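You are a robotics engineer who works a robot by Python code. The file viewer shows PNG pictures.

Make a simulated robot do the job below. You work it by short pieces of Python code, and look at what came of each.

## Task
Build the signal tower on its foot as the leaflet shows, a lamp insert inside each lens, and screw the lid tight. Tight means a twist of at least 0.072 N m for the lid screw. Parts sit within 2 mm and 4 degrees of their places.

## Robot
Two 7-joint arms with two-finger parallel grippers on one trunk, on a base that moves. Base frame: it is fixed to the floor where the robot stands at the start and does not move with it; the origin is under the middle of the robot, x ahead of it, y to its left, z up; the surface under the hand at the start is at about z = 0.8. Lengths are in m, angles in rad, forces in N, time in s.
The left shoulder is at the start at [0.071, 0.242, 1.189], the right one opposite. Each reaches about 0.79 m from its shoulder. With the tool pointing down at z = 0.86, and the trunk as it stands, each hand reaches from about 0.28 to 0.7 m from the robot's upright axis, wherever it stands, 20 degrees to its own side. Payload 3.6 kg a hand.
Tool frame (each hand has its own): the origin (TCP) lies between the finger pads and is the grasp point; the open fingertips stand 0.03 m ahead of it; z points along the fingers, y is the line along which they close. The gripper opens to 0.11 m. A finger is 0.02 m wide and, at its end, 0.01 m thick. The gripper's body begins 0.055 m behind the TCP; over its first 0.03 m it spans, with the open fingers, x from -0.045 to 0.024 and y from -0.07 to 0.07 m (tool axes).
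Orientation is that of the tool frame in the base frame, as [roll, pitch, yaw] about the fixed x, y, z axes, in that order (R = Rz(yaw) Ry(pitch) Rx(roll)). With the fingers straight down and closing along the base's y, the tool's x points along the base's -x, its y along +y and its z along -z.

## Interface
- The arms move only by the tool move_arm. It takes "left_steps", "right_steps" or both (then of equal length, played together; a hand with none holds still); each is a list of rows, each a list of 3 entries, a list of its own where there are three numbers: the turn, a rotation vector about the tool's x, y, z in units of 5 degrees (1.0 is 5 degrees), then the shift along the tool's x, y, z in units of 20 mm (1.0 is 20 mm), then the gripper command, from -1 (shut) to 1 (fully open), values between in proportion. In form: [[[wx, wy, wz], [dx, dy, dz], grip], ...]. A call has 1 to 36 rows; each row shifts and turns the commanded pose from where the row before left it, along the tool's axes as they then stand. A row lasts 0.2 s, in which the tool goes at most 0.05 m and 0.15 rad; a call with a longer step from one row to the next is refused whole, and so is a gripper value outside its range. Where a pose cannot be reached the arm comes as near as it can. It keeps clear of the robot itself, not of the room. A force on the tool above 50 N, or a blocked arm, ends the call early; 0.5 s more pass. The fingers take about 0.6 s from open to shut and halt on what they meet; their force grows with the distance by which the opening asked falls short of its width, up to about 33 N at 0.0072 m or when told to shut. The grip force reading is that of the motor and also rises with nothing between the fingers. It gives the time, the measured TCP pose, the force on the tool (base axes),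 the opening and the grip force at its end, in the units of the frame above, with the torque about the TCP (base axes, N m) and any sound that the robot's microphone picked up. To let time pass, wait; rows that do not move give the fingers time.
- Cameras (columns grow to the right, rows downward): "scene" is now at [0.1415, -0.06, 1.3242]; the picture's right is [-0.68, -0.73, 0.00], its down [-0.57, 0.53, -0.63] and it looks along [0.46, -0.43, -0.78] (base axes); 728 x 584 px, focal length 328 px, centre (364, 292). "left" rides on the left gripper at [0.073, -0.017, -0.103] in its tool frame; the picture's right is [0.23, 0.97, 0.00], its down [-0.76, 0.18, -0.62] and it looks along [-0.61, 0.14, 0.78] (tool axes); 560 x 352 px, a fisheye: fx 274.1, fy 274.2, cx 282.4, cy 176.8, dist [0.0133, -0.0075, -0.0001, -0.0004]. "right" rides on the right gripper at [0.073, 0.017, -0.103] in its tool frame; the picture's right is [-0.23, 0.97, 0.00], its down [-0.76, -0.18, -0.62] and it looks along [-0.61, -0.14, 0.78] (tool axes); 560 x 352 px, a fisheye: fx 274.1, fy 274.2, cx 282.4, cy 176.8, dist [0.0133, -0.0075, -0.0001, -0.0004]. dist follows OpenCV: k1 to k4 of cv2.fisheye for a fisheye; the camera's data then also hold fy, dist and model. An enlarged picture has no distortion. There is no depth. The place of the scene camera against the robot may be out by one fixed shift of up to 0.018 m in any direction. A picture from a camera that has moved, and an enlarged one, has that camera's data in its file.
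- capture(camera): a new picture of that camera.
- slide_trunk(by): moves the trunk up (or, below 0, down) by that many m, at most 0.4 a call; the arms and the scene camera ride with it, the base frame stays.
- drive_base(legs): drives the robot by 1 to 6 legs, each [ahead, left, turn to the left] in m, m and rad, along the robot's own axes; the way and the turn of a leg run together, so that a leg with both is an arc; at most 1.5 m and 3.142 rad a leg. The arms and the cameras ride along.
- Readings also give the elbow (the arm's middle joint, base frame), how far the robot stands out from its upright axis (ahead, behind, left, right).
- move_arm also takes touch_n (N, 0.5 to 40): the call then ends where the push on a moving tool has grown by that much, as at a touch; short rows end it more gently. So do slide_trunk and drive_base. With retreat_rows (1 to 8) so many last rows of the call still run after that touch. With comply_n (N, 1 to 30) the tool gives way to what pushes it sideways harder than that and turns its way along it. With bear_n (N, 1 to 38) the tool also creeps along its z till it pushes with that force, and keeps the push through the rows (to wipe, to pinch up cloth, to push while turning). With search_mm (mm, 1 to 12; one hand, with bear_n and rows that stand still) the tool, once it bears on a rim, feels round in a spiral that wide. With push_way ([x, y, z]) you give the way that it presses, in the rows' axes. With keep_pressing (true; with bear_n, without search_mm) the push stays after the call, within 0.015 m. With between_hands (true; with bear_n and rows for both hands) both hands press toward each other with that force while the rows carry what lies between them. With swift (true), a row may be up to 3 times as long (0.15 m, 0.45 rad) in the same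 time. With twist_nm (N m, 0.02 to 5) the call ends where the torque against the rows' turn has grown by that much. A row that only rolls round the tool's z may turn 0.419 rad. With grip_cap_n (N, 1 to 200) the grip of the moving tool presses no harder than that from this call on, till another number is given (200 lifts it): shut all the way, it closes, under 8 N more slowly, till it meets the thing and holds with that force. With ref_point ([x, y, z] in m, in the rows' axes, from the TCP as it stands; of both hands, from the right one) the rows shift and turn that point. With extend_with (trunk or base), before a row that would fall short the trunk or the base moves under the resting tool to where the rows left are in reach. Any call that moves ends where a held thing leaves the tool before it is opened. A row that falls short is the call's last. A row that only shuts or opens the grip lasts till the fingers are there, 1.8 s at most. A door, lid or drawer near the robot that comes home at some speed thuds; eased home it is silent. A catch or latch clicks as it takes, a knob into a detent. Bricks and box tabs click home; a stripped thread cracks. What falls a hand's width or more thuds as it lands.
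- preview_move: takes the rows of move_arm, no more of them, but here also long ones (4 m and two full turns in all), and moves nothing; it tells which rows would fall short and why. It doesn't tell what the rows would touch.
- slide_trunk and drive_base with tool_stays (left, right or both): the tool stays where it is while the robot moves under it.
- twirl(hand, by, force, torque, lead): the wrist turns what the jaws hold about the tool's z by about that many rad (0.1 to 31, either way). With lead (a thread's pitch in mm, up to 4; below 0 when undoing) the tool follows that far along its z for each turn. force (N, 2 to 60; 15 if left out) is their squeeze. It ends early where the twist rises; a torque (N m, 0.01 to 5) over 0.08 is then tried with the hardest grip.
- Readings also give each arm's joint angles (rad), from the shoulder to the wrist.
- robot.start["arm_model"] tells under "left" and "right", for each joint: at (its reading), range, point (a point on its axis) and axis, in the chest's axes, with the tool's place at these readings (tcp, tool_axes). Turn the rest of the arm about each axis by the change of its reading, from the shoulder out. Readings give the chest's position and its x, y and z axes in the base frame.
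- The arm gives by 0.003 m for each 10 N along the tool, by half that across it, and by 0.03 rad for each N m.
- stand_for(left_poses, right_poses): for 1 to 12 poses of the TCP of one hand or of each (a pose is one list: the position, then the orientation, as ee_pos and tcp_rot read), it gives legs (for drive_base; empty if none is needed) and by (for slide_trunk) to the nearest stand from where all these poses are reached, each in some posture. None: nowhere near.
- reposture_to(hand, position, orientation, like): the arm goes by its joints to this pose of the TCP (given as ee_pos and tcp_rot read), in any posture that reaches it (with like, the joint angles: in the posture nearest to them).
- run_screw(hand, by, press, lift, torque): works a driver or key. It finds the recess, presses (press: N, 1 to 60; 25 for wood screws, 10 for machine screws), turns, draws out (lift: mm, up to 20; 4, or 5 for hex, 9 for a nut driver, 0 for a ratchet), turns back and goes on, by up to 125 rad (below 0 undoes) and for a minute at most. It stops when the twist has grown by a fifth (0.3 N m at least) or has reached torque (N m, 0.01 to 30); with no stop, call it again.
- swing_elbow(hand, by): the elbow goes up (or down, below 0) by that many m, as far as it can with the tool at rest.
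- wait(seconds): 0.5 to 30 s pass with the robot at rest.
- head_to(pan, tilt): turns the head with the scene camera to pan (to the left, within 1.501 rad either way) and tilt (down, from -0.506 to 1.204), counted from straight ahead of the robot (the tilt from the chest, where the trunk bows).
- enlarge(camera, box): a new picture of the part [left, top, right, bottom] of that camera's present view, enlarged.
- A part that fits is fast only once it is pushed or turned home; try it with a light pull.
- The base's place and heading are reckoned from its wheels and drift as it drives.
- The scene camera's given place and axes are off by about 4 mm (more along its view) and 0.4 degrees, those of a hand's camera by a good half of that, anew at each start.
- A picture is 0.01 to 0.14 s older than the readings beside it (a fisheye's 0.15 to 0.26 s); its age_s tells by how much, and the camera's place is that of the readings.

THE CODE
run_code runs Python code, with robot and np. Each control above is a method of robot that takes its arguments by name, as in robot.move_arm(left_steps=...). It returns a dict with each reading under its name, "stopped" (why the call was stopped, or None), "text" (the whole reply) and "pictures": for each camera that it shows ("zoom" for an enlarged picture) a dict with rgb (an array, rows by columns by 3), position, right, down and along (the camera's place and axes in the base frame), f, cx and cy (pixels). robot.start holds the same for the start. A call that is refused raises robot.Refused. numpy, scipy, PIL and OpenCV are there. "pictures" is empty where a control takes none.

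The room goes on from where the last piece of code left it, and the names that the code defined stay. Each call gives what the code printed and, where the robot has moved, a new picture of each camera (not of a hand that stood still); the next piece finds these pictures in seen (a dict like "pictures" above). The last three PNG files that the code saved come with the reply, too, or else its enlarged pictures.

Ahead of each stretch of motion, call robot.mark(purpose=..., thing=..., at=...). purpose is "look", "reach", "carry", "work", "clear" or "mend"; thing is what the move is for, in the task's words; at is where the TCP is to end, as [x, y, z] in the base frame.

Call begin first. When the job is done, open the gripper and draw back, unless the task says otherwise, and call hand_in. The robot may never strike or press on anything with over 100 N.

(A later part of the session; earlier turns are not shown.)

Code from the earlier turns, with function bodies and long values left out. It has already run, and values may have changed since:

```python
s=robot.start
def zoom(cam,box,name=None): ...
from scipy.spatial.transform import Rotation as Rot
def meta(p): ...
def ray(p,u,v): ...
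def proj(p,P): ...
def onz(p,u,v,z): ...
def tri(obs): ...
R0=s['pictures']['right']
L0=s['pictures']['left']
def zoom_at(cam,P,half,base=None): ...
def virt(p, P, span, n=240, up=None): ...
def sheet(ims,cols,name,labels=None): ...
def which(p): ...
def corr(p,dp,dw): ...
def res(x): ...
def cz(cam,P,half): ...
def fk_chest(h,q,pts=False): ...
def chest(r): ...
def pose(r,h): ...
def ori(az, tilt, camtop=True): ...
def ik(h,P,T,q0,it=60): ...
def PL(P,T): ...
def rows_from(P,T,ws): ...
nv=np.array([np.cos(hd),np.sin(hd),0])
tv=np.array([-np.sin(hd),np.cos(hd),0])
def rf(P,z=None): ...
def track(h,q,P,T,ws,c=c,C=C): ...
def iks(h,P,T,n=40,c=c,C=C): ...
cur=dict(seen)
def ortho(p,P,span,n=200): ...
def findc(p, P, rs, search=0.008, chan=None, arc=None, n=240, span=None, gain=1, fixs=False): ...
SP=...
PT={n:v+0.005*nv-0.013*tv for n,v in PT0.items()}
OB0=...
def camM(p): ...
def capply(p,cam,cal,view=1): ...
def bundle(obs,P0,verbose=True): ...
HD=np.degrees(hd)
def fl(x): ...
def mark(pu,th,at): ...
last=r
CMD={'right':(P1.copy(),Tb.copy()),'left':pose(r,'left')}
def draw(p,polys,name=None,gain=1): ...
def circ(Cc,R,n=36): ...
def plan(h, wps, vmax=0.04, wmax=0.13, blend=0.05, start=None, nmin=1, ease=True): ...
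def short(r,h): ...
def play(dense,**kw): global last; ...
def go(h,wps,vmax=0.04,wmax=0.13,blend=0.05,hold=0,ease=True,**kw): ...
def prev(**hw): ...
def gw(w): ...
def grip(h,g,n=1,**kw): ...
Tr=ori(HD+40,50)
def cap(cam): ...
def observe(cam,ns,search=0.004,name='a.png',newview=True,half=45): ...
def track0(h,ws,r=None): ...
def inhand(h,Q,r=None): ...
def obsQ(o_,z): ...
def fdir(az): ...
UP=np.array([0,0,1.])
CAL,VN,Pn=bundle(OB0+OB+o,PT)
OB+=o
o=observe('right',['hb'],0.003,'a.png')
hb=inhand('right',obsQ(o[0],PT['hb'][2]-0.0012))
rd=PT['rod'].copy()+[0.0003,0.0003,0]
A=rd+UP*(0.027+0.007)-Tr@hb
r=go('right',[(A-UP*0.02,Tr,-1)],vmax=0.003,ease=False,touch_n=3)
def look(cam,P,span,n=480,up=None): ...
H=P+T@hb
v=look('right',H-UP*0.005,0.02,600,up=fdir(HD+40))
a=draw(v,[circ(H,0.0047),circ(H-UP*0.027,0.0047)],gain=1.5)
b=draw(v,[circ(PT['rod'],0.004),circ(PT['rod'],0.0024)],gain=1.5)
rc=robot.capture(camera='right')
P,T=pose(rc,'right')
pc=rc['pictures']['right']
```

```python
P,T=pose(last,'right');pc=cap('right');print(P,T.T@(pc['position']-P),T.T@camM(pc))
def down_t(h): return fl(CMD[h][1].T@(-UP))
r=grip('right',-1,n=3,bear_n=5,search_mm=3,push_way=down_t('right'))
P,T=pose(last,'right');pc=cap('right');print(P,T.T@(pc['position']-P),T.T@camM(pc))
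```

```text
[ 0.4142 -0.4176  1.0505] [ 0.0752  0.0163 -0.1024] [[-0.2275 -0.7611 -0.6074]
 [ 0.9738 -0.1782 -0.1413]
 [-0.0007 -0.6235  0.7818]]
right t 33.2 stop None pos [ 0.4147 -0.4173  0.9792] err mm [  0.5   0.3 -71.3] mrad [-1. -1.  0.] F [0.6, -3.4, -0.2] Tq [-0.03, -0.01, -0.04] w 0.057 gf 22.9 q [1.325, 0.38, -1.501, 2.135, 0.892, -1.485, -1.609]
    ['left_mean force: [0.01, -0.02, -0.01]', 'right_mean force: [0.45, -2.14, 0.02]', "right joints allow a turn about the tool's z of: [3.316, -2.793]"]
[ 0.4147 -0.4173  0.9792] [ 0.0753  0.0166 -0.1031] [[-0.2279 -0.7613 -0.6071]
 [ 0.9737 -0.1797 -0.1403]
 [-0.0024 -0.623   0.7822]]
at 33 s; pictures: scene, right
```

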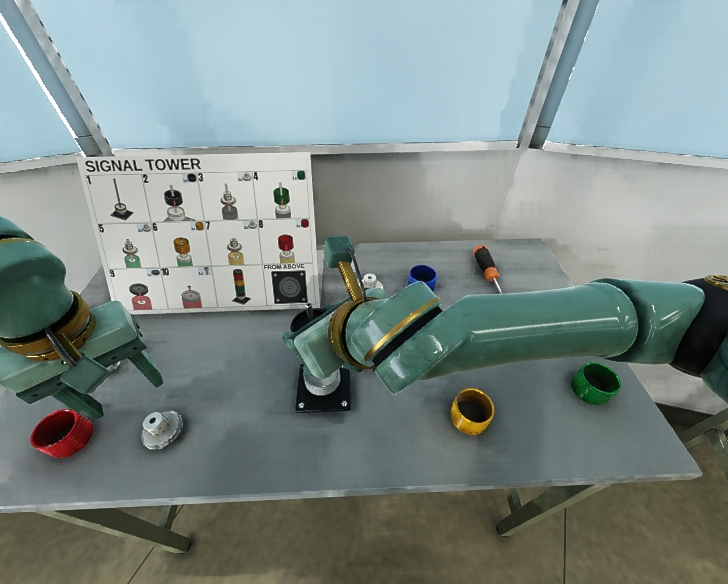

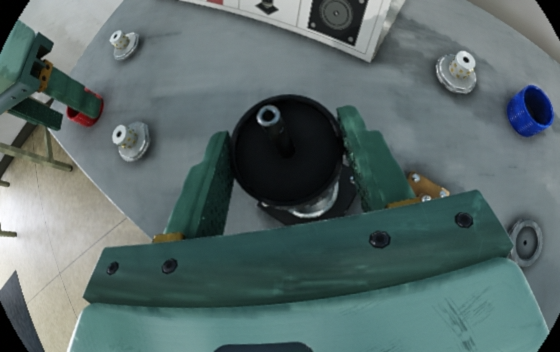

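```python
o=observe('right',['rod','i1','i2','i3','lid'],0.004,'a.png')
CAL,VN,Pn=bundle(OB0+OB+o,PT)
P,T=CMD['right']
r=go('right',[(P+[0.0002,-0.0008,-0.01],T,-1),([P[0]+0.0002,P[1]-0.0008,0.896],T,-1)],vmax=0.014,comply_n=3)
P,T=CMD['right']
r=go('right',[([P[0],P[1],0.878],T,-1)],vmax=0.003,ease=False,touch_n=6)
```

```text
rod [ 0.4247 -0.4139  1.0172] [ 0.9 -0.6  0. ] 0.978
i1 [ 0.6178 -0.5602  0.8459] [0.5 1.  0. ] 0.968
i2 [ 0.4287 -0.1593  0.8452] [ 0.8 -0.4  0. ] 0.973
i3 [ 0.5875 -0.0442  0.8458] [ 0.5 -0.4  0. ] 0.958
lid [ 0.4296 -0.6868  0.8144] [1.7 1.6 0. ] 0.969
cost 34.16583291100937 103
{'scene': array([-1.2, -1.8,  2.9, -4.5, -3.6,  3.3]), 'right': array([-2. ,  0.1, -0.1,  1.5,  2.4,  1. ]), 'left': array([ 2.3,  3.2,  1.1, -0.1,  0.5,  1.7]), 'shift': array([ 0.3,  3.5, -6.7]), 'shiftw': array([ 2.2,  0.3, -1.6])} [-0.0036  0.006   0.0024]
worst [('left', 0, 'h2', np.float64(3.2)), ('left', 0, 'tip', np.float64(2.4)), ('left', 0, 'h1', np.float64(2.3)), ('left', 0, 'tc', np.float64(2.1)), ('left', 0, 'i1', np.float64(2.0)), ('right', 0, 'amber', np.float64(1.7))]
amber [ 0.3014 -0.6219  0.8439] [0.9 0.7 1.8]
b1 [ 0.3811 -0.4375  0.8134] [0.7 0.6 1.5]
b2 [ 0.4    -0.37    0.8136] [0.8 0.7 1.7]
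b3 [ 0.468  -0.3885  0.8119] [1.2 0.9 2.2]
buz [ 0.4088 -0.8786  0.8315] [0.8 0.5 1.5]
green [ 0.2798 -0.8417  0.8441] [0.9 0.9 2. ]
h1 [ 0.4209 -0.5447  0.8226] [0.7 0.5 1.4]
h2 [ 0.4306 -0.51    0.8225] [0.8 0.5 1.4]
h3 [ 0.466  -0.5203  0.8218] [1.3 1.3 2.3]
i1 [ 0.6181 -0.5611  0.8451] [0.9 0.6 1.4]
i2 [ 0.4285 -0.1585  0.8449] [0.8 1.  1.6]
i3 [ 0.5878 -0.0434  0.8453] [1.1 1.4 1.7]
leafc [ 0.599  -0.4448  0.8115] [5.  2.5 5.8]
lid [ 0.4285 -0.6881  0.8137] [0.7 0.5 1.4]
red [ 0.4606 -0.0237  0.8458] [1.4 1.8 2.5]
rod [ 0.4244 -0.4132  1.0168] [0.8 0.6 1.3]
screw [ 0.4429 -0.5323  0.8365] [0.8 0.5 1.6]
tc [0.4184 0.1554 0.8034] [2.2 3.3 4.7]
tip [ 0.4573 -0.8085  0.8109] [3.6 8.  7.1]
right t 35.2 stop None pos [ 0.415  -0.4176  0.8966] err mm [0.1 0.5 0.6] mrad [-1.  1. -2.] F [-0.1, -1.2, 0.7] Tq [-0.02, -0.02, -0.01] w 0.057 gf 23.4 q [1.173, 0.386, -1.604, 2.011, 0.616, -1.297, -1.653]
    ["right joints allow a turn about the tool's z of: [3.142, -2.618]"]
right t 36.8 stop stopped in row 6 (right hand): the force on the tool changed by as much as was asked; the commanded pose now lies on the row's line, as far along as the tool got pos [ 0.4157 -0.417   0.886 ] err mm [0.7 0.6 8. ] mrad [0. 0. 0.] F [0.2, -0.5, -0.6] Tq [-0.01, -0.01, 0.0] w 0.057 gf 23.5 q [1.159, 0.384, -1.616, 1.99, 0.585, -1.269, -1.658]
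    ["right joints allow a turn about the tool's z of: [3.142, -2.618]", "stopped in row 6 (right hand): the force on the tool changed by as much as was asked; the commanded pose now lies on the row's line, as far along as the tool got"]
at 37 s; pictures: scene, right, a.png
```

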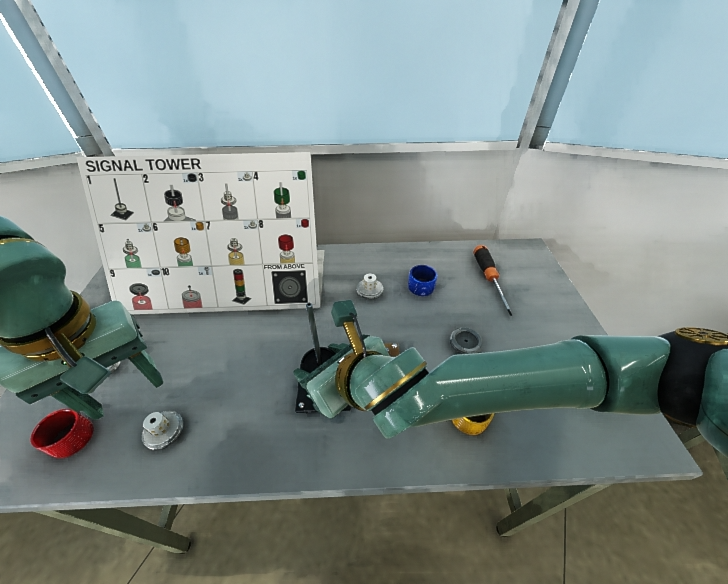

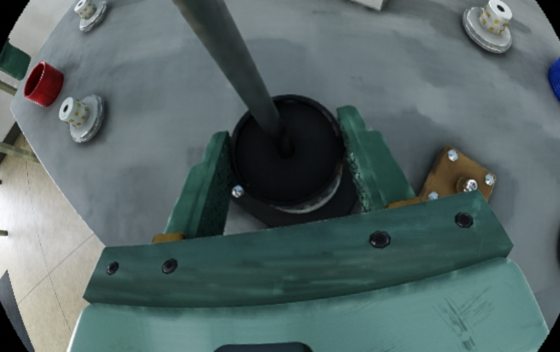

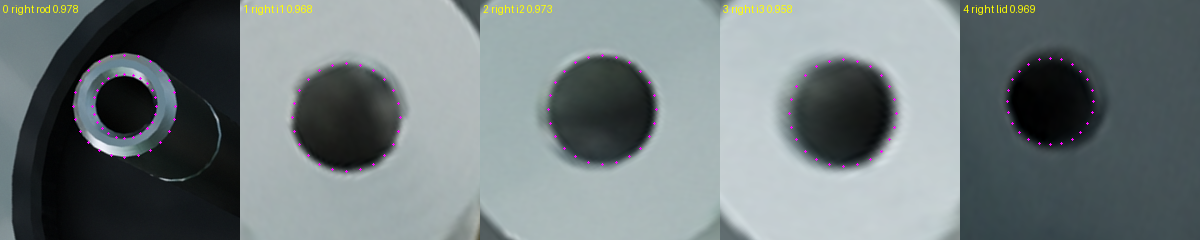

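```python
OB+=o;PT.update(Pn)
def zaxis(p,u,v,xy=None):
    xy=PT['rod'][:2] if xy is None else xy
    o_,d=ray(p,u,v);t=((xy-o_[:2])@d[:2])/(d[:2]@d[:2]);return o_+t*d
p=capply(zoom('scene',[270,290,410,420]),'scene',CAL)
print('rim',zaxis(p,280.5,367),'floor',zaxis(p,281,375),'rodtop',zaxis(p,224.5,67))
mark('work','black buzzer ring',CMD['right'][0])
r=grip('right',-1,n=4,bear_n=12,push_way=down_t('right'))
v=look('right',[*PT['rod'][:2],0.86],0.1,600,up=fdir(HD+40));draw(v,[],'a.png',1.5)
```

```text
rim [ 0.4244 -0.413   0.8553] floor [ 0.4244 -0.4127  0.8499] rodtop [ 0.4244 -0.4132  1.0165]
right t 37.8 stop None pos [ 0.4156 -0.417   0.8858] err mm [-0.1  0.  -0.2] mrad [  4. -10.  -1.] F [0.6, -1.9, 12.0] Tq [0.13, -0.06, 0.01] w 0.057 gf 22.6 q [1.152, 0.386, -1.616, 1.988, 0.564, -1.26, -1.656]
    ['left_mean force: [0.06, -0.23, -0.29]', 'right_mean force: [-0.55, -1.69, 10.22]', "right joints allow a turn about the tool's z of: [2.967, -2.443]"]
at 38 s; pictures: scene, a.png
```

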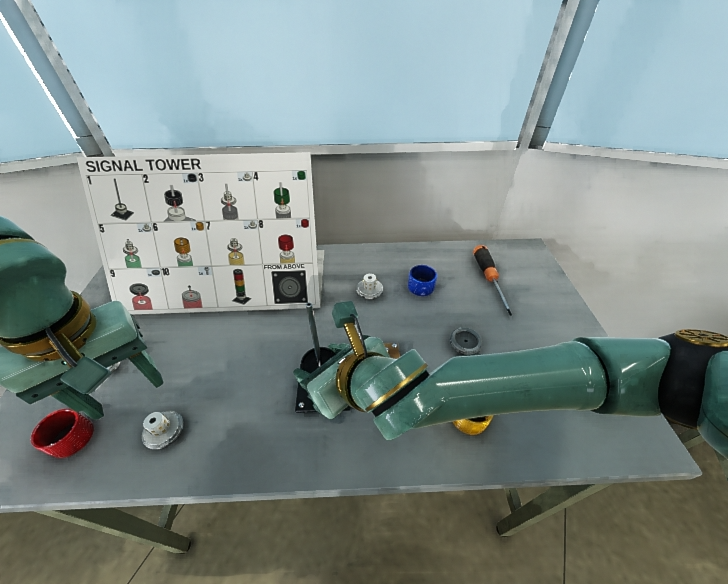

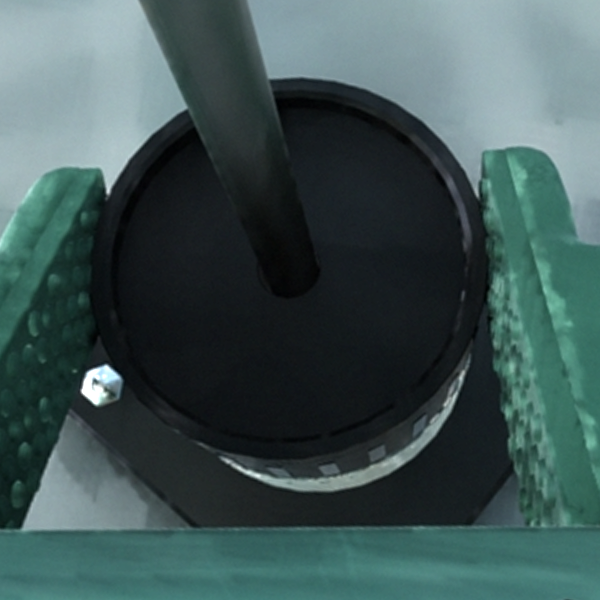

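```python
def handpts(g):
    w=(g+1)/2*0.11;pts=[]
    for sg in(-1,1):
        for x in(-.01,.01):
            for z in np.arange(-.055,.031,.0085):
                for y in(w/2,w/2+(0.01 if z>0.005 else 0.018)): pts.append([x,sg*y,z])
    for x in(-.045,-.02,0,.024):
        for y in np.arange(-.07,.071,.01):
            for z in(-.055,-.07,-.085,-.11): pts.append([x,y,z])
    for x in(.06,.09,.105):
        for y in(-.035,-.017,0,.017,.035):
            for z in(-.093,-.135): pts.append([x,y,z])
    return np.array(pts)
OBST={'rod':(PT['rod'][:2],0.004,1.017),'tower':(PT['rod'][:2],0.029,0.883),'holder':(PT['screw'][:2],0.035,0.824),'screw':(PT['screw'][:2],0.008,0.838)}
for n in('green','amber','red'): OBST[n]=(PT[n][:2],0.029,0.846)
for n in('i1','i2','i3'): OBST[n]=(PT[n][:2],0.013,0.846);OBST[n+'d']=(PT[n][:2],0.029,0.819)
PT['blue']=onz(capply(cur['scene'],'scene',CAL),423,274,0.845);OBST['blue']=(PT['blue'][:2],0.029,0.846)
for k in range(5): OBST['leaf%d'%k]=((PT['leafc']+0.02*k*nv)[:2],0.005,0.82+0.06*k)
def clear(dense):
    out={}
    for p,t,g in dense:
        X=p+handpts(g)@t.T
        for n,(xy,R,zt) in OBST.items():
            a=np.linalg.norm(X[:,:2]-xy,axis=1)-R;b=X[:,2]-zt
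            dd=np.where((a>0)&(b>0),np.hypot(a,b),np.maximum(a,b)).min();out[n]=min(out.get(n,9),dd)
        out['table']=min(out.get('table',9),X[:,2].min()-0.8055)
    print('clear mm',{n:round(float(d_)*1000) for n,d_ in sorted(out.items(),key=lambda a:a[1])[:6]});return min(out.values())
P,T=CMD['right']
mark('clear','black buzzer ring',P-0.06*fdir(HD+40)+UP*0.03)
r=grip('right',gw(0.08))
CMD['right']=pose(r,'right');P,T=CMD['right']
Ti=ori(HD+20,50)
Gi=np.array([*PT['i1'][:2],0.8395])-0.015*Ti[:,2]
d=plan('right',[(P-0.065*fdir(HD+40)+UP*0.035,Tr,gw(0.08),0.02),(P-0.14*tv+0.03*nv+UP*0.05,ori(HD+27,50),gw(0.06),0.06),(Gi+UP*0.03,Ti,gw(0.055))],vmax=0.035)
m=clear(d);clear(d[3:])
if m>0.004:
    mark('reach','lamp insert',Gi)
    r=play({'right':d})
    o=observe('right',['i1'],0.004,'a.png')
    v=look('scene',[*PT['rod'][:2],0.865],0.1,500);draw(v,[],'b.png',1.3)
```

```text
right t 38.8 stop None pos [ 0.4136 -0.4178  0.8848] err mm [-2.  -0.8 -1. ] mrad [-0.  0.  2.] F [-0.6, 0.2, -0.7] Tq [0.02, 0.01, -0.02] w 0.0803 gf 0.0 q [1.152, 0.387, -1.618, 1.988, 0.562, -1.258, -1.656]
    ['left_mean force: [-0.01, 0.07, 0.41]', 'right_mean force: [-0.06, -0.47, 0.16]', "right joints allow a turn about the tool's z of: [3.142, -2.618]"]
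clear mm {'tower': 11, 'i1': 16, 'rod': 26, 'i1d': 33, 'blue': 44, 'table': 47}
clear mm {'i1': 16, 'tower': 33, 'i1d': 33, 'rod': 43, 'blue': 44, 'table': 47}
right t 42.8 stop None pos [ 0.6076 -0.5619  0.8724] err mm [ 0.9  0.1 -6.7] mrad [-4. 11. -4.] F [-0.1, 0.7, -0.5] Tq [-0.02, -0.01, 0.01] w 0.0544 gf 0.1 q [1.299, 0.286, -1.531, 1.225, 0.73, -0.869, -1.908]
    ["right joints allow a turn about the tool's z of: [4.014, -2.094]"]
i1 [ 0.6152 -0.5564  0.8451] [-3.   4.7  0. ] 1.013
at 43 s; pictures: scene, right, a.png, b.png
```

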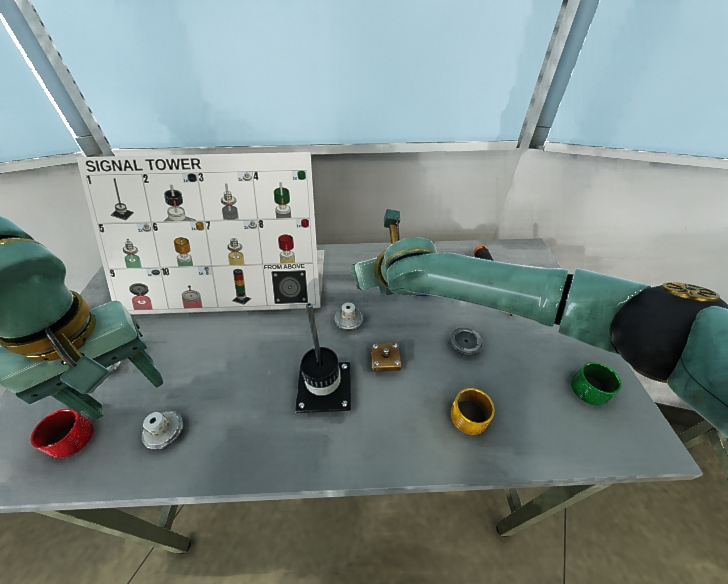

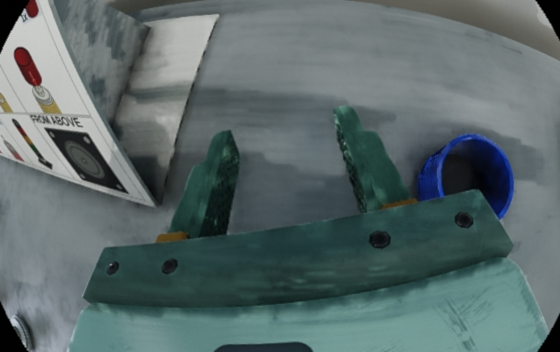

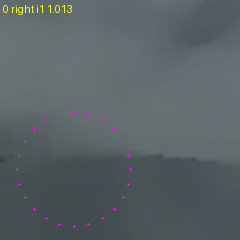

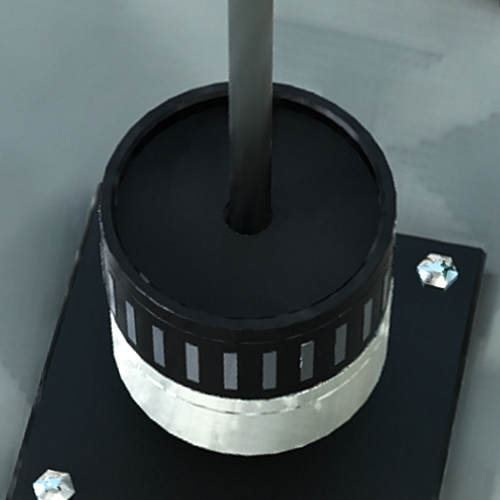

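```python
CMD['right']=pose(last,'right')
PT['i1b']=onz(capply(cap('scene'),'scene',CAL),348,306.5,0.845);SP['i1b']=SP['i1']
o=observe('scene',['i1b','i2','h1','b1','lid','green','amber','red','screw','rod'],0.005,'a.png')
PT['i1b']=obsQ(o[0],0.845);print(rf(PT['i1b']),rf(PT['rod']),rf(PT['screw']),rf(PT['leafc']))
OBST['i1']=(PT['i1b'][:2],0.013,0.846);OBST['i1d']=(PT['i1b'][:2],0.029,0.819)
for az in(30,45,55,65,75):
    Ti=ori(HD+az,50);Gi=np.array([*PT['i1b'][:2],0.8395])-0.015*Ti[:,2]
    print(az);clear([(Gi,Ti,gw(0.045))]);track0('right',[(Gi+UP*0.04,Ti),(Gi,Ti)])
```

```text
i1b [ 0.5518 -0.4943  0.845 ] [-2.7  0.1  0. ] 0.99
i2 [ 0.4283 -0.1587  0.8449] [-0.2 -0.2  0. ] 0.984
h1 [ 0.4208 -0.545   0.8226] [-0.1 -0.3  0. ] 1.027
b1 [ 0.381  -0.4375  0.8134] [-0.1  0.1  0. ] 1.05
lid [ 0.4279 -0.6882  0.8137] [-0.6 -0.1  0. ] 0.994
green [ 0.2797 -0.8415  0.8441] [-0.2  0.2  0. ] 1.034
amber [ 0.3014 -0.6223  0.8439] [ 0.1 -0.4  0. ] 1.037
red [ 0.4604 -0.0243  0.8458] [-0.2 -0.5  0. ] 1.032
screw [ 0.442  -0.5322  0.8365] [-0.9  0.1  0. ] 1.016
rod [ 0.424  -0.4133  1.0168] [-0.4 -0.1  0. ] 0.977
[0.6024 0.0082 0.845 ] [0.4581 0.0529 1.0168] [ 0.5072 -0.0571  0.8365] [0.6349 0.0683 0.8115]
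30
clear mm {'i1d': 3, 'i1': 10, 'tower': 12, 'table': 17, 'screw': 25, 'holder': 26}
[ 0.5407 -0.4972  0.8891] [ 1.27  0.37 -1.55  1.58  0.69 -1.   -1.84] [ 0.2178 -0.7539  1.06  ]
[ 0.5407 -0.4972  0.8491] [ 1.2   0.34 -1.56  1.49  0.59 -0.91 -1.84] [ 0.2126 -0.7439  1.0404]
45
clear mm {'i1d': 3, 'i1': 10, 'table': 17, 'screw': 24, 'holder': 26, 'tower': 35}
[ 0.5418 -0.5     0.8891] [ 1.38  0.42 -1.66  1.53  0.88 -0.65 -2.25] [ 0.2196 -0.7711  1.088 ]
[ 0.5418 -0.5     0.8491] [ 1.3   0.39 -1.67  1.43  0.8  -0.58 -2.27] [ 0.2163 -0.7602  1.0649]
55
clear mm {'i1d': 3, 'i1': 10, 'table': 17, 'screw': 21, 'holder': 26, 'tower': 45}
[ 0.543  -0.5016  0.8891] [ 1.5   0.41 -1.83  1.45  1.21 -0.41 -2.67] [ 0.2294 -0.7724  1.1186]
[ 0.543  -0.5016  0.8491] [ 1.42  0.38 -1.85  1.36  1.17 -0.33 -2.71] [ 0.2293 -0.761   1.0955]
65
clear mm {'i1d': 3, 'i1': 10, 'screw': 15, 'table': 17, 'holder': 26, 'blue': 51}
[ 0.5444 -0.5031  0.8891] [ 1.48  0.41 -1.78  1.34  1.84 -0.43 -3.42] [ 0.229  -0.7705  1.1128]
[ 0.5444 -0.5031  0.8491] [ 1.37  0.37 -1.74  1.25  1.87 -0.42 -3.56] [ 0.2257 -0.7587  1.0828]
75
clear mm {'i1d': 3, 'i1': 10, 'screw': 12, 'table': 17, 'holder': 26, 'blue': 40}
[ 0.546  -0.5042  0.8891] [ 1.36  0.38 -1.56  1.2   2.11 -0.71 -3.8 ] [ 0.2253 -0.7609  1.085 ]
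[ 0.546  -0.5042  0.8491] [ 1.27  0.34 -1.53  1.1   2.13 -0.71 -3.92] [ 0.2227 -0.7458  1.0599]
at 43 s; pictures: a.png
```

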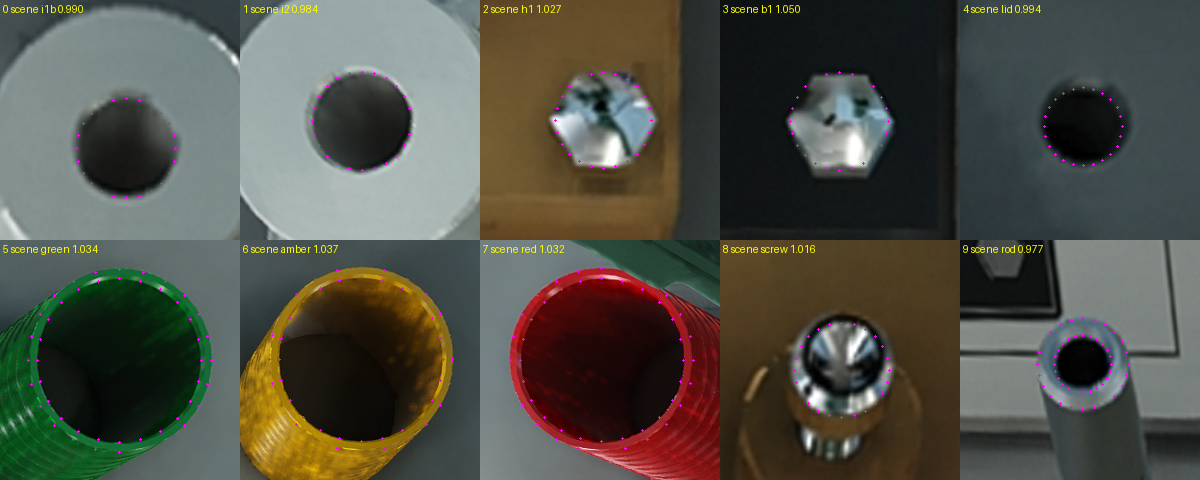

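```python
for n in('red','green','amber'): SP[n]=[(0.0258,1),(0.0289,0)]
Ti=Tr;Gi=np.array([*PT['i1b'][:2],0.8395])-0.015*Ti[:,2]
P,T=CMD['right']
d=plan('right',[((P+Gi)/2+UP*0.035,ori(HD+30,50),gw(0.055),0.05),(Gi+UP*0.03,Ti,gw(0.055))],vmax=0.025)
m=clear(d)
if m>0.008:
    mark('reach','lamp insert',Gi)
    r=play({'right':d})
    o2=observe('right',['i1b'],0.004,'a.png')
```

```text
clear mm {'i1': 12, 'tower': 28, 'i1d': 33, 'leaf1': 40, 'table': 43, 'blue': 46}
right t 44.5 stop None pos [ 0.542  -0.4982  0.8789] err mm [ 0.6  0.9 -0.2] mrad [-2. -5. -6.] F [0.3, -0.2, -0.5] Tq [-0.03, 0.0, -0.02] w 0.0544 gf 0.1 q [1.311, 0.4, -1.613, 1.532, 0.757, -0.759, -2.087]
    ["right joints allow a turn about the tool's z of: [4.189, -2.269]"]
i1b [ 0.5518 -0.4945  0.845 ] [-0.  -0.2  0. ] 0.969
at 44 s; pictures: scene, right, a.png
```

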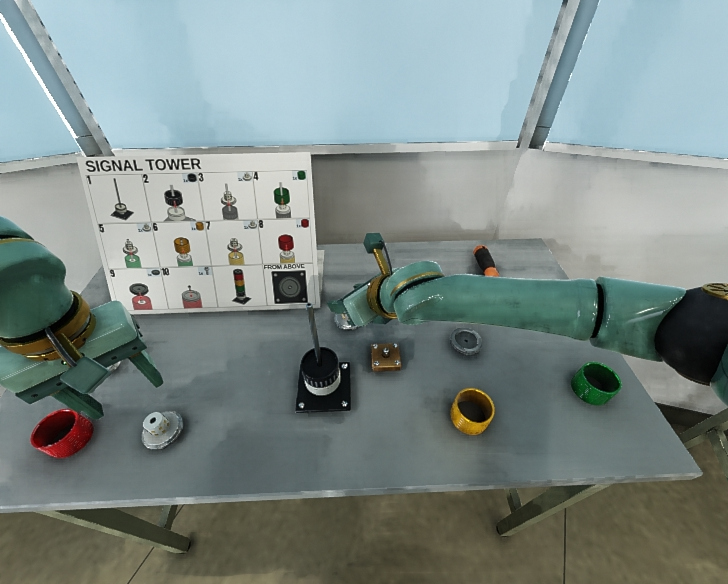

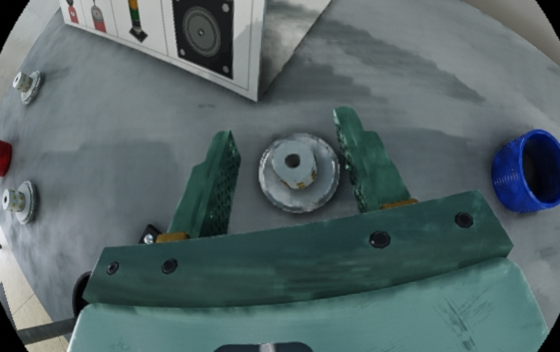

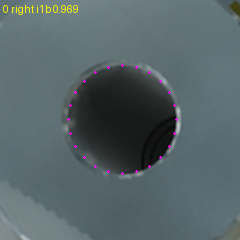

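```python
OB+=o[:1]+o2
LOG=[]
def fkw(h,r=None):
    r=r or last;c,C=chest(r);P,T=fk_chest(h,r[h+'_joint angles']);return c+C@P,C@T
def logcam(h):
    pc=cap(h);P,T=pose(last,h);Pf,Tf=fkw(h);Pc,Tc=CMD[h]
    LOG.append((h,meta(pc),last,CMD[h]))
    print('cam in tool: read',np.round(1000*T.T@(pc['position']-P),1),'fk',np.round(1000*Tf.T@(pc['position']-Pf),1),'cmd',np.round(1000*Tc.T@(pc['position']-Pc),1))
logcam('right')
r=go('right',[(Gi,Ti,gw(0.042))],vmax=0.012)
logcam('right')
r=grip('right',-1,grip_cap_n=25)
logcam('right')
SP['i1b']=[(0.0047,1),(0.013,-1)]
o=observe('right',['i1b'],0.004,'a.png')
v=look('right',PT['i1b']-UP*0.01,0.07,500,up=fdir(HD+40));draw(v,[],'b.png')
```

```text
cam in tool: read [  73.1   17.5 -103.3] fk [  72.7   17.4 -102.7] cmd [  73.2   16.2 -102.8]
right t 45.8 stop None pos [ 0.5405 -0.4993  0.8487] err mm [-0.9 -0.2 -0.4] mrad [-1. -4. -4.] F [-0.7, 0.0, -0.6] Tq [0.01, 0.01, 0.0] w 0.0411 gf 0.0 q [1.258, 0.377, -1.621, 1.466, 0.689, -0.696, -2.094]
    ["right joints allow a turn about the tool's z of: [4.014, -2.269]"]
cam in tool: read [  75.7   17.  -103.2] fk [  73.2   18.  -103.2] cmd [  74.5   16.4 -104. ]
right t 47.0 stop None pos [ 0.5406 -0.499   0.8487] err mm [-0.8  0.1 -0.4] mrad [-1. -4. -4.] F [1.1, -0.1, 0.7] Tq [0.02, -0.03, 0.06] w 0.0247 gf 22.5 q [1.258, 0.375, -1.621, 1.464, 0.689, -0.696, -2.094]
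    ['left_mean force: [0.05, 0.12, -0.18]', 'right_mean force: [0.08, -0.16, 0.54]', "right joints allow a turn about the tool's z of: [4.014, -2.269]"]
cam in tool: read [  75.8   17.  -103.2] fk [  73.2   18.1 -103.3] cmd [  74.7   16.2 -103.7]
i1b [ 0.5521 -0.4938  0.845 ] [0.3 0.5 0. ] 0.96
at 47 s; pictures: scene, right, a.png, b.png
```

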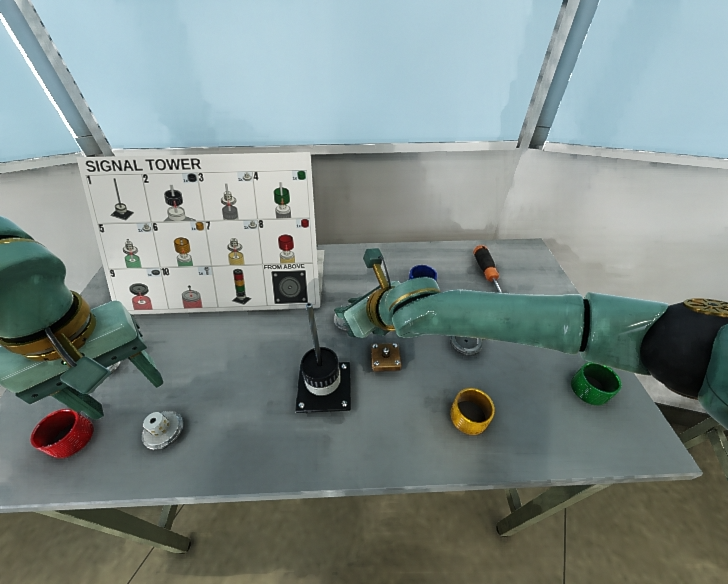

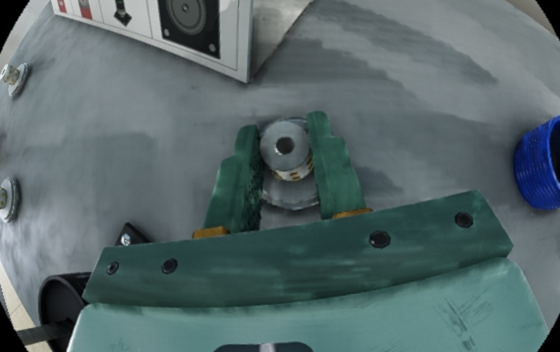

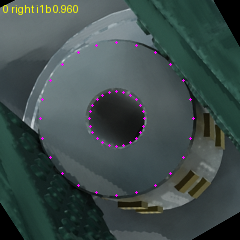

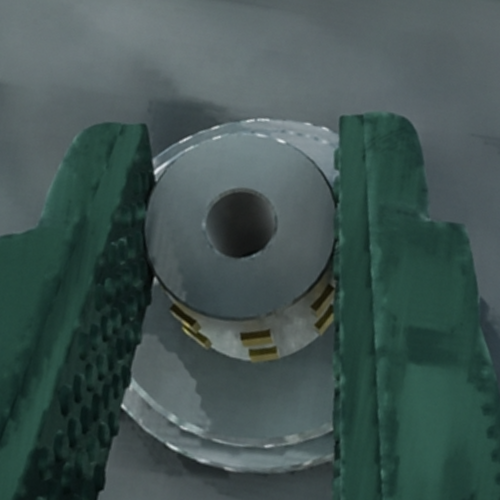

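```python
def avgR(Ms): return Rot.from_matrix(np.array(Ms)).mean().as_matrix()
MNT={'right':(np.array([0.073,0.017,-0.103]),avgR([pose(l[2],'right')[1].T@camM(l[1]) for l in LOG]+[pose(s,'right')[1].T@camM(R0)]))}
Mi=np.diag([1,-1,1.]);MNT['left']=(np.array([0.073,-0.017,-0.103]),avgR([pose(s,'left')[1].T@camM(L0),Mi@MNT['right'][1]@np.diag([-1,1,1.])]))
def tpose(h,pc=None):
    pc=pc or cap(h);T=Rot.from_matrix(camM(pc)@MNT[h][1].T).as_matrix();return pc['position']-T@MNT[h][0],T
def inh(h,Q,pc=None): P,T=tpose(h,pc);return T.T@(np.array(Q)-P)
def sync(h): CMD[h]=tpose(h)
Q=obsQ(o[0],0.845);P,T=tpose('right')
HOLD={'top':inh('right',Q),'bot':inh('right',Q-UP*0.0395),'up':T.T@UP};print(HOLD)
RD=np.array([0.4246,-0.4137,1.0168])
sync('right');P,T=CMD['right']
A=RD+UP*0.006-T@HOLD['bot']
d=plan('right',[([P[0],P[1],A[2]+0.02],T,-1,0.05),(A+UP*0.02,T,-1,0.015),(A,T,-1)],vmax=0.035)
m=clear(d[2:])
mark('carry','lamp insert',A-UP*0.144)
r=play({'right':d})
P,T=tpose('right');print('bottom',P+T@HOLD['bot']-RD,'up',T@HOLD['up'])
PT['hb']=P+T@HOLD['top'];SP['hb']=SP['i1b'];o=observe('right',['hb'],0.003)
```

```text
{'top': array([0.0026, 0.0001, 0.0123]), 'bot': array([-0.0277, -0.    ,  0.0377]), 'up': array([ 0.7675,  0.0024, -0.641 ])}
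clear mm {'rod': 24, 'tower': 46, 'i1': 46, 'leaf1': 62, 'leaf2': 70, 'i1d': 73}
right t 50.3 stop None pos [ 0.4129 -0.4198  1.0673] err mm [-1.5 -1.5 -0.9] mrad [ 0. -1. -1.] F [-0.2, 0.3, -0.8] Tq [-0.01, 0.0, -0.01] w 0.0247 gf 22.4 q [1.756, 0.386, -1.607, 2.189, 1.164, -1.417, -1.445]
    ["right joints allow a turn about the tool's z of: [5.061, -2.967]"]
bottom [-0.0007 -0.001   0.0059] up [0.0004 0.0003 1.    ]
hb [ 0.4241 -0.4145  1.0622] [0.2 0.1 0. ] 0.973
at 50 s; pictures: scene, right, a.png
```

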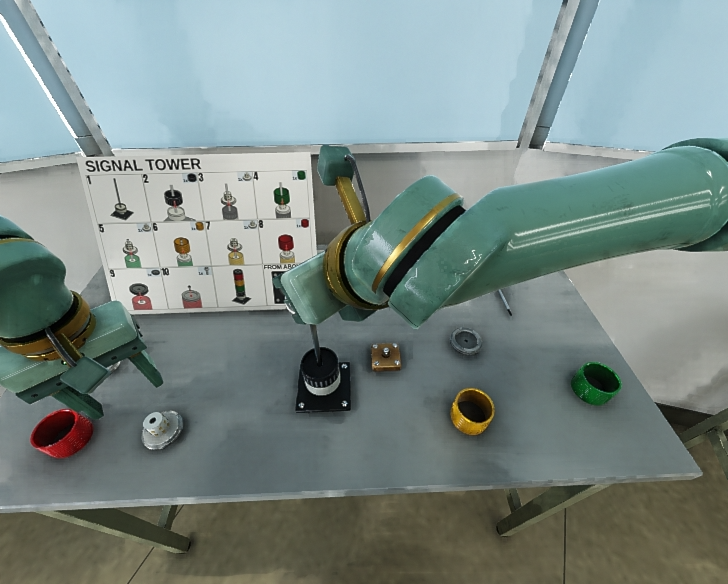

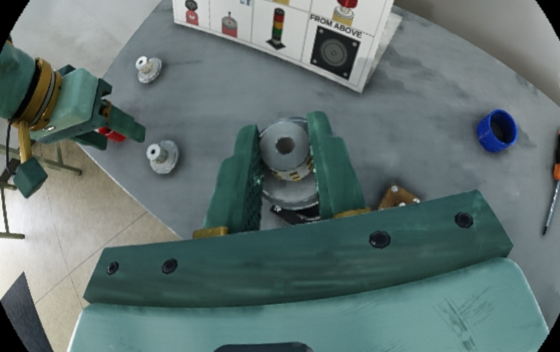

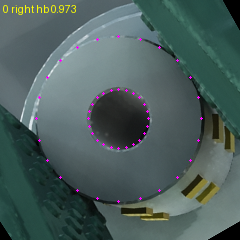

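```python
sync('right');P,T=CMD['right']
P2=P+[0.00055,0.00085,-0.002]
r=play({'right':[(P2-UP*z,T,-1) for z in(0,0.002,0.004,0.006,0.009,0.013,0.017)]},touch_n=4)
P,T=tpose('right');print('bottom',P+T@HOLD['bot']-RD,'up',T@HOLD['up'])
```

```text
right t 51.8 stop stopped in row 5 (right hand): the force on the tool changed by as much as was asked; the commanded pose now lies on the row's line, as far along as the tool got pos [ 0.414  -0.4196  1.0607] err mm [-0.3 -1.2 11.6] mrad [ 1. -1. -1.] F [-0.5, 0.3, -0.1] Tq [0.05, 0.03, -0.02] w 0.0247 gf 22.6 q [1.742, 0.38, -1.616, 2.183, 1.143, -1.414, -1.443]
    ["right joints allow a turn about the tool's z of: [5.236, -2.967]", "stopped in row 5 (right hand): the force on the tool changed by as much as was asked; the commanded pose now lies on the row's line, as far along as the tool got"]
bottom [ 0.0009 -0.0007 -0.0008] up [-0.0001  0.0003  1.    ]
at 52 s; pictures: scene, right
```

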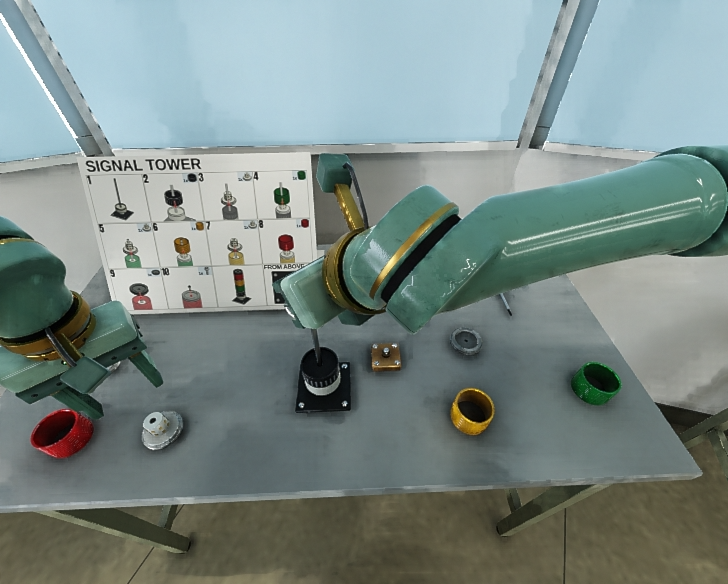

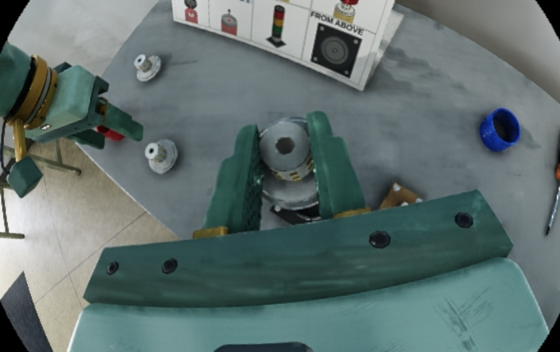

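```python
Tk=CMD['right'][1]
r=grip('right',-1,n=2,bear_n=5,search_mm=2.5,push_way=down_t('right'))
P,T=tpose('right');print('bottom',P+T@HOLD['bot']-RD,'up',T@HOLD['up'])
PT['hb']=P+T@HOLD['top'];o=observe('right',['rod','i2','i3'],0.003)
```

```text
right t 63.9 stop None pos [ 0.4142 -0.4187  0.981 ] err mm [  0.2   0.9 -79.7] mrad [-1.  3. -1.] F [-1.1, 0.9, -0.9] Tq [-0.03, 0.01, -0.02] w 0.0247 gf 22.5 q [1.559, 0.375, -1.723, 2.14, 0.873, -1.356, -1.433]
    ['left_mean force: [-0.01, 0.0, -0.04]', 'right_mean force: [-1.39, 0.29, -0.05]', "right joints allow a turn about the tool's z of: [4.363, -2.793]"]
bottom [-0.0004  0.0004 -0.08  ] up [ 0.002  -0.0009  1.    ]
rod [ 0.4236 -0.4131  1.0168] [-0.8  0.1  0. ] 0.961
i2 [ 0.4273 -0.1573  0.8449] [-1.2  1.2  0. ] 0.981
i3 [ 0.5871 -0.0419  0.8453] [-0.7  1.5  0. ] 0.959
at 64 s; pictures: scene, right, a.png
```

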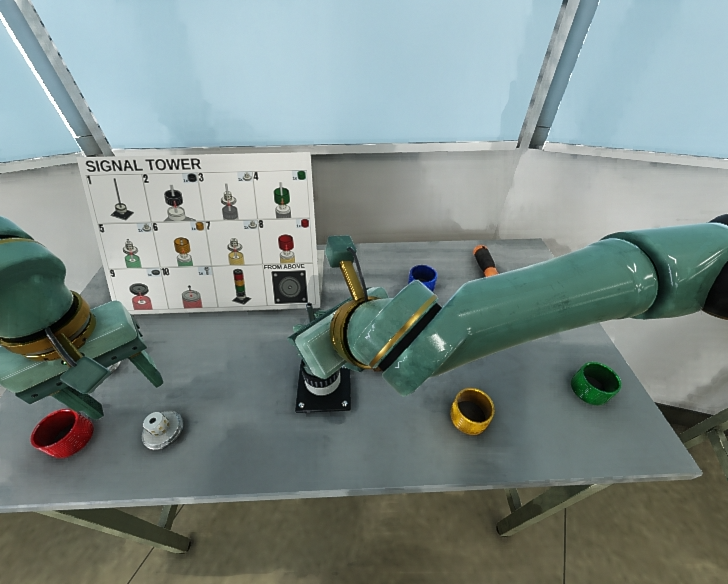

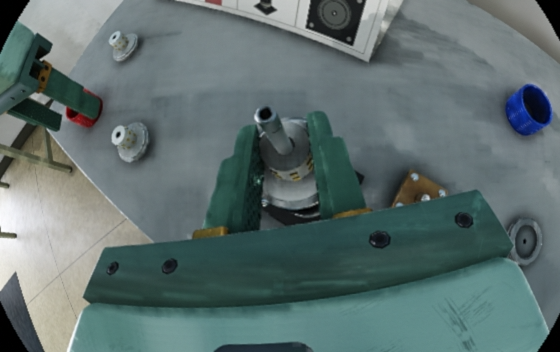

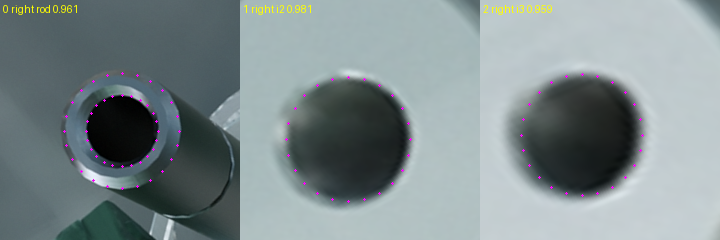

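```python
OB+=o
CAL,VN,Pn=bundle(OB0+OB,PT,False);PT.update(Pn);print(PT['rod'],CAL)
sync('right');P,T=CMD['right']
zs=np.cumsum([0.006,0.012,0.014,0.01,0.006])
r=play({'right':[(P+[-0.0005,0.0001,-z],T,-1) for z in zs]})
P,T=CMD['right']
r=go('right',[(P-UP*0.018,T,-1)],vmax=0.003,ease=False,touch_n=10)
P,T=tpose('right');print('bottom',P+T@HOLD['bot'],'top',P+T@HOLD['top'],'up',T@HOLD['up'])
v=look('right',P+T@HOLD['bot'],0.1,600,up=fdir(HD+40));draw(v,[],'a.png')
```

```text
[ 0.4242 -0.4132  1.0168] {'scene': array([-0.0012, -0.0018,  0.0029, -0.0045, -0.004 ,  0.0032]), 'right': array([-0.002 ,  0.    , -0.0001,  0.0014,  0.0025,  0.0008]), 'left': array([ 0.0022,  0.003 ,  0.001 , -0.0003,  0.0008,  0.0014]), 'shift': array([ 0.0003,  0.0032, -0.0068]), 'shiftw': array([ 0.0021,  0.0002, -0.0016])}
right t 65.4 stop None pos [ 0.4142 -0.4186  0.9316] err mm [ 0.6 -0.8 -2.6] mrad [-1.  0. -0.] F [0.0, -0.3, -0.7] Tq [0.05, 0.03, 0.02] w 0.0247 gf 22.7 q [1.454, 0.37, -1.78, 2.079, 0.714, -1.295, -1.436]
    ["right joints allow a turn about the tool's z of: [3.84, -2.618]"]
right t 67.3 stop stopped in row 7 (right hand): the force on the tool changed by as much as was asked; the commanded pose now lies on the row's line, as far along as the tool got pos [ 0.4142 -0.4187  0.9232] err mm [ 0.6 -0.9  7. ] mrad [-1. -3. -2.] F [-1.0, 0.4, 2.0] Tq [0.02, -0.06, 0.0] w 0.0247 gf 22.5 q [1.433, 0.368, -1.791, 2.065, 0.679, -1.283, -1.436]
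    ["right joints allow a turn about the tool's z of: [3.84, -2.618]", "stopped in row 7 (right hand): the force on the tool changed by as much as was asked; the commanded pose now lies on the row's line, as far along as the tool got"]
bottom [ 0.4249 -0.4145  0.8794] top [ 0.4248 -0.4145  0.9189] up [-0.0026 -0.0002  1.    ]
at 67 s; pictures: scene, right, a.png
```

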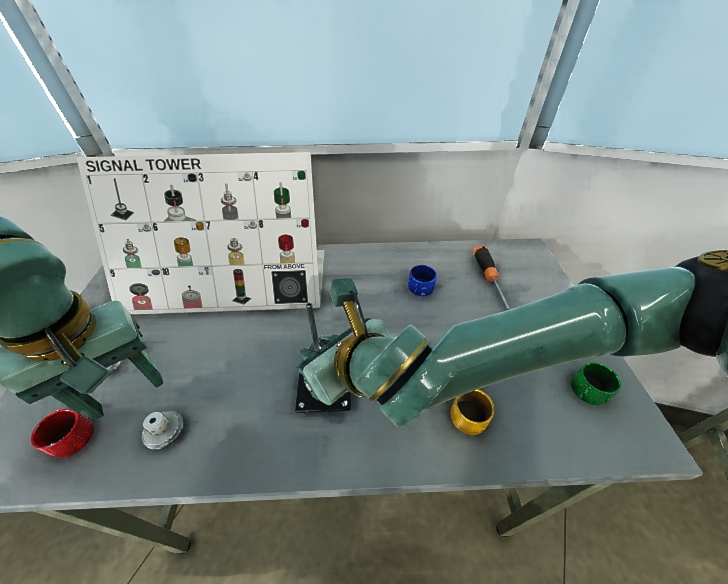

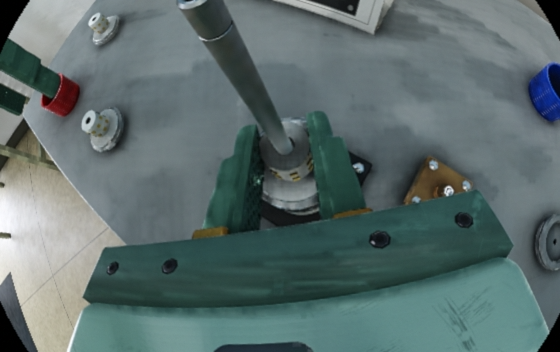

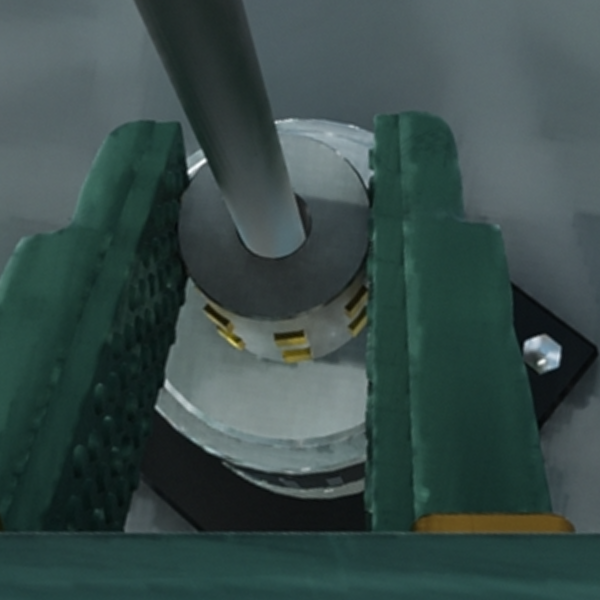

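```python
for n in('i1','i1d'): OBST.pop(n)
OBST['tower']=(PT['rod'][:2],0.029,0.893);OBST['col']=(PT['rod'][:2],0.013,0.919)
sync('right');P,T=CMD['right']
Tg=ori(HD-10,42);Gg=np.array([*PT['green'][:2],0.833])-0.012*Tg[:,2]
W1=P-0.06*fdir(HD+40)+UP*0.03
track0('right',[(W1,Tr),(Gg+UP*0.1,Tg),(Gg,Tg),(Gg+UP*0.1,Tg),([*RD[:2],1.07],ori(HD+40,42))])
mark('clear','lamp insert',W1)
r=grip('right',gw(0.055))
d=plan('right',[(W1,Tr,gw(0.065),0.025),(Gg+UP*0.11+0.05*tv,Tg,gw(0.085),0.06),(Gg+UP*0.04,Tg,gw(0.085))],vmax=0.04)
m=clear(d[1:])
if m>0.004:
    mark('reach','green lens',Gg)
    r=play({'right':d})
    o=observe('right',['green'],0.006,'a.png')
    v=look('scene',[*PT['rod'][:2],0.885],0.1,500);draw(v,[],'b.png',1.0)
```

```text
[ 0.3601 -0.4442  0.9548] [ 1.46  0.5  -1.78  2.33  0.74 -1.44 -1.35] [ 0.2122 -0.7922  1.1115]
[ 0.2726 -0.8383  0.9419] [ 1.51  1.59 -1.81  2.38  0.8  -1.14 -1.47] [-0.0862 -0.908   1.1782]
[ 0.2726 -0.8383  0.8419] [ 1.32  1.42 -1.95  2.18  0.38 -1.01 -1.19] [-0.0408 -0.9116  1.1509]
[ 0.2726 -0.8383  0.9419] [ 1.52  1.59 -1.81  2.38  0.8  -1.14 -1.47] [-0.0862 -0.9079  1.1781]
[ 0.4246 -0.4137  1.07  ] [ 1.79  0.33 -1.57  2.06  1.4  -1.44 -1.57] [ 0.2508 -0.7506  1.2112]
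right t 67.9 stop None pos [ 0.4141 -0.4185  0.9228] err mm [-0.5  0.6 -2. ] mrad [-0.  1. -2.] F [-0.9, 0.1, 0.2] Tq [0.02, -0.01, 0.02] w 0.0549 gf 0.1 q [1.431, 0.368, -1.791, 2.065, 0.679, -1.285, -1.436]
    ['left_mean force: [0.21, -0.15, 0.21]', 'right_mean force: [-0.31, -0.27, 0.75]', "right joints allow a turn about the tool's z of: [3.84, -2.618]"]
clear mm {'green': 15, 'col': 24, 'tower': 25, 'rod': 30, 'table': 47, 'amber': 79}
right t 69.7 stop None pos [ 0.3329 -0.5808  0.9513] err mm [ 60.3 257.5  69.4] mrad [  4. -78. 530.] F [0.0, 0.7, 0.5] Tq [-0.01, 0.01, -0.01] w 0.0748 gf 0.0 q [1.442, 0.883, -1.775, 2.51, 0.782, -1.555, -1.208]
    ['right hand out of reach, approached as far as the arm can: row 7 (row 7: joint 4 at its end (1 is at the shoulder); short by 0.028 m and 0.07 rad)', "right joints allow a turn about the tool's z of: [5.585, -2.443]"]
green [ 0.28   -0.8422  0.844 ] [ 0.2 -0.5  0. ] 1.004
at 70 s; pictures: scene, right, a.png, b.png
```

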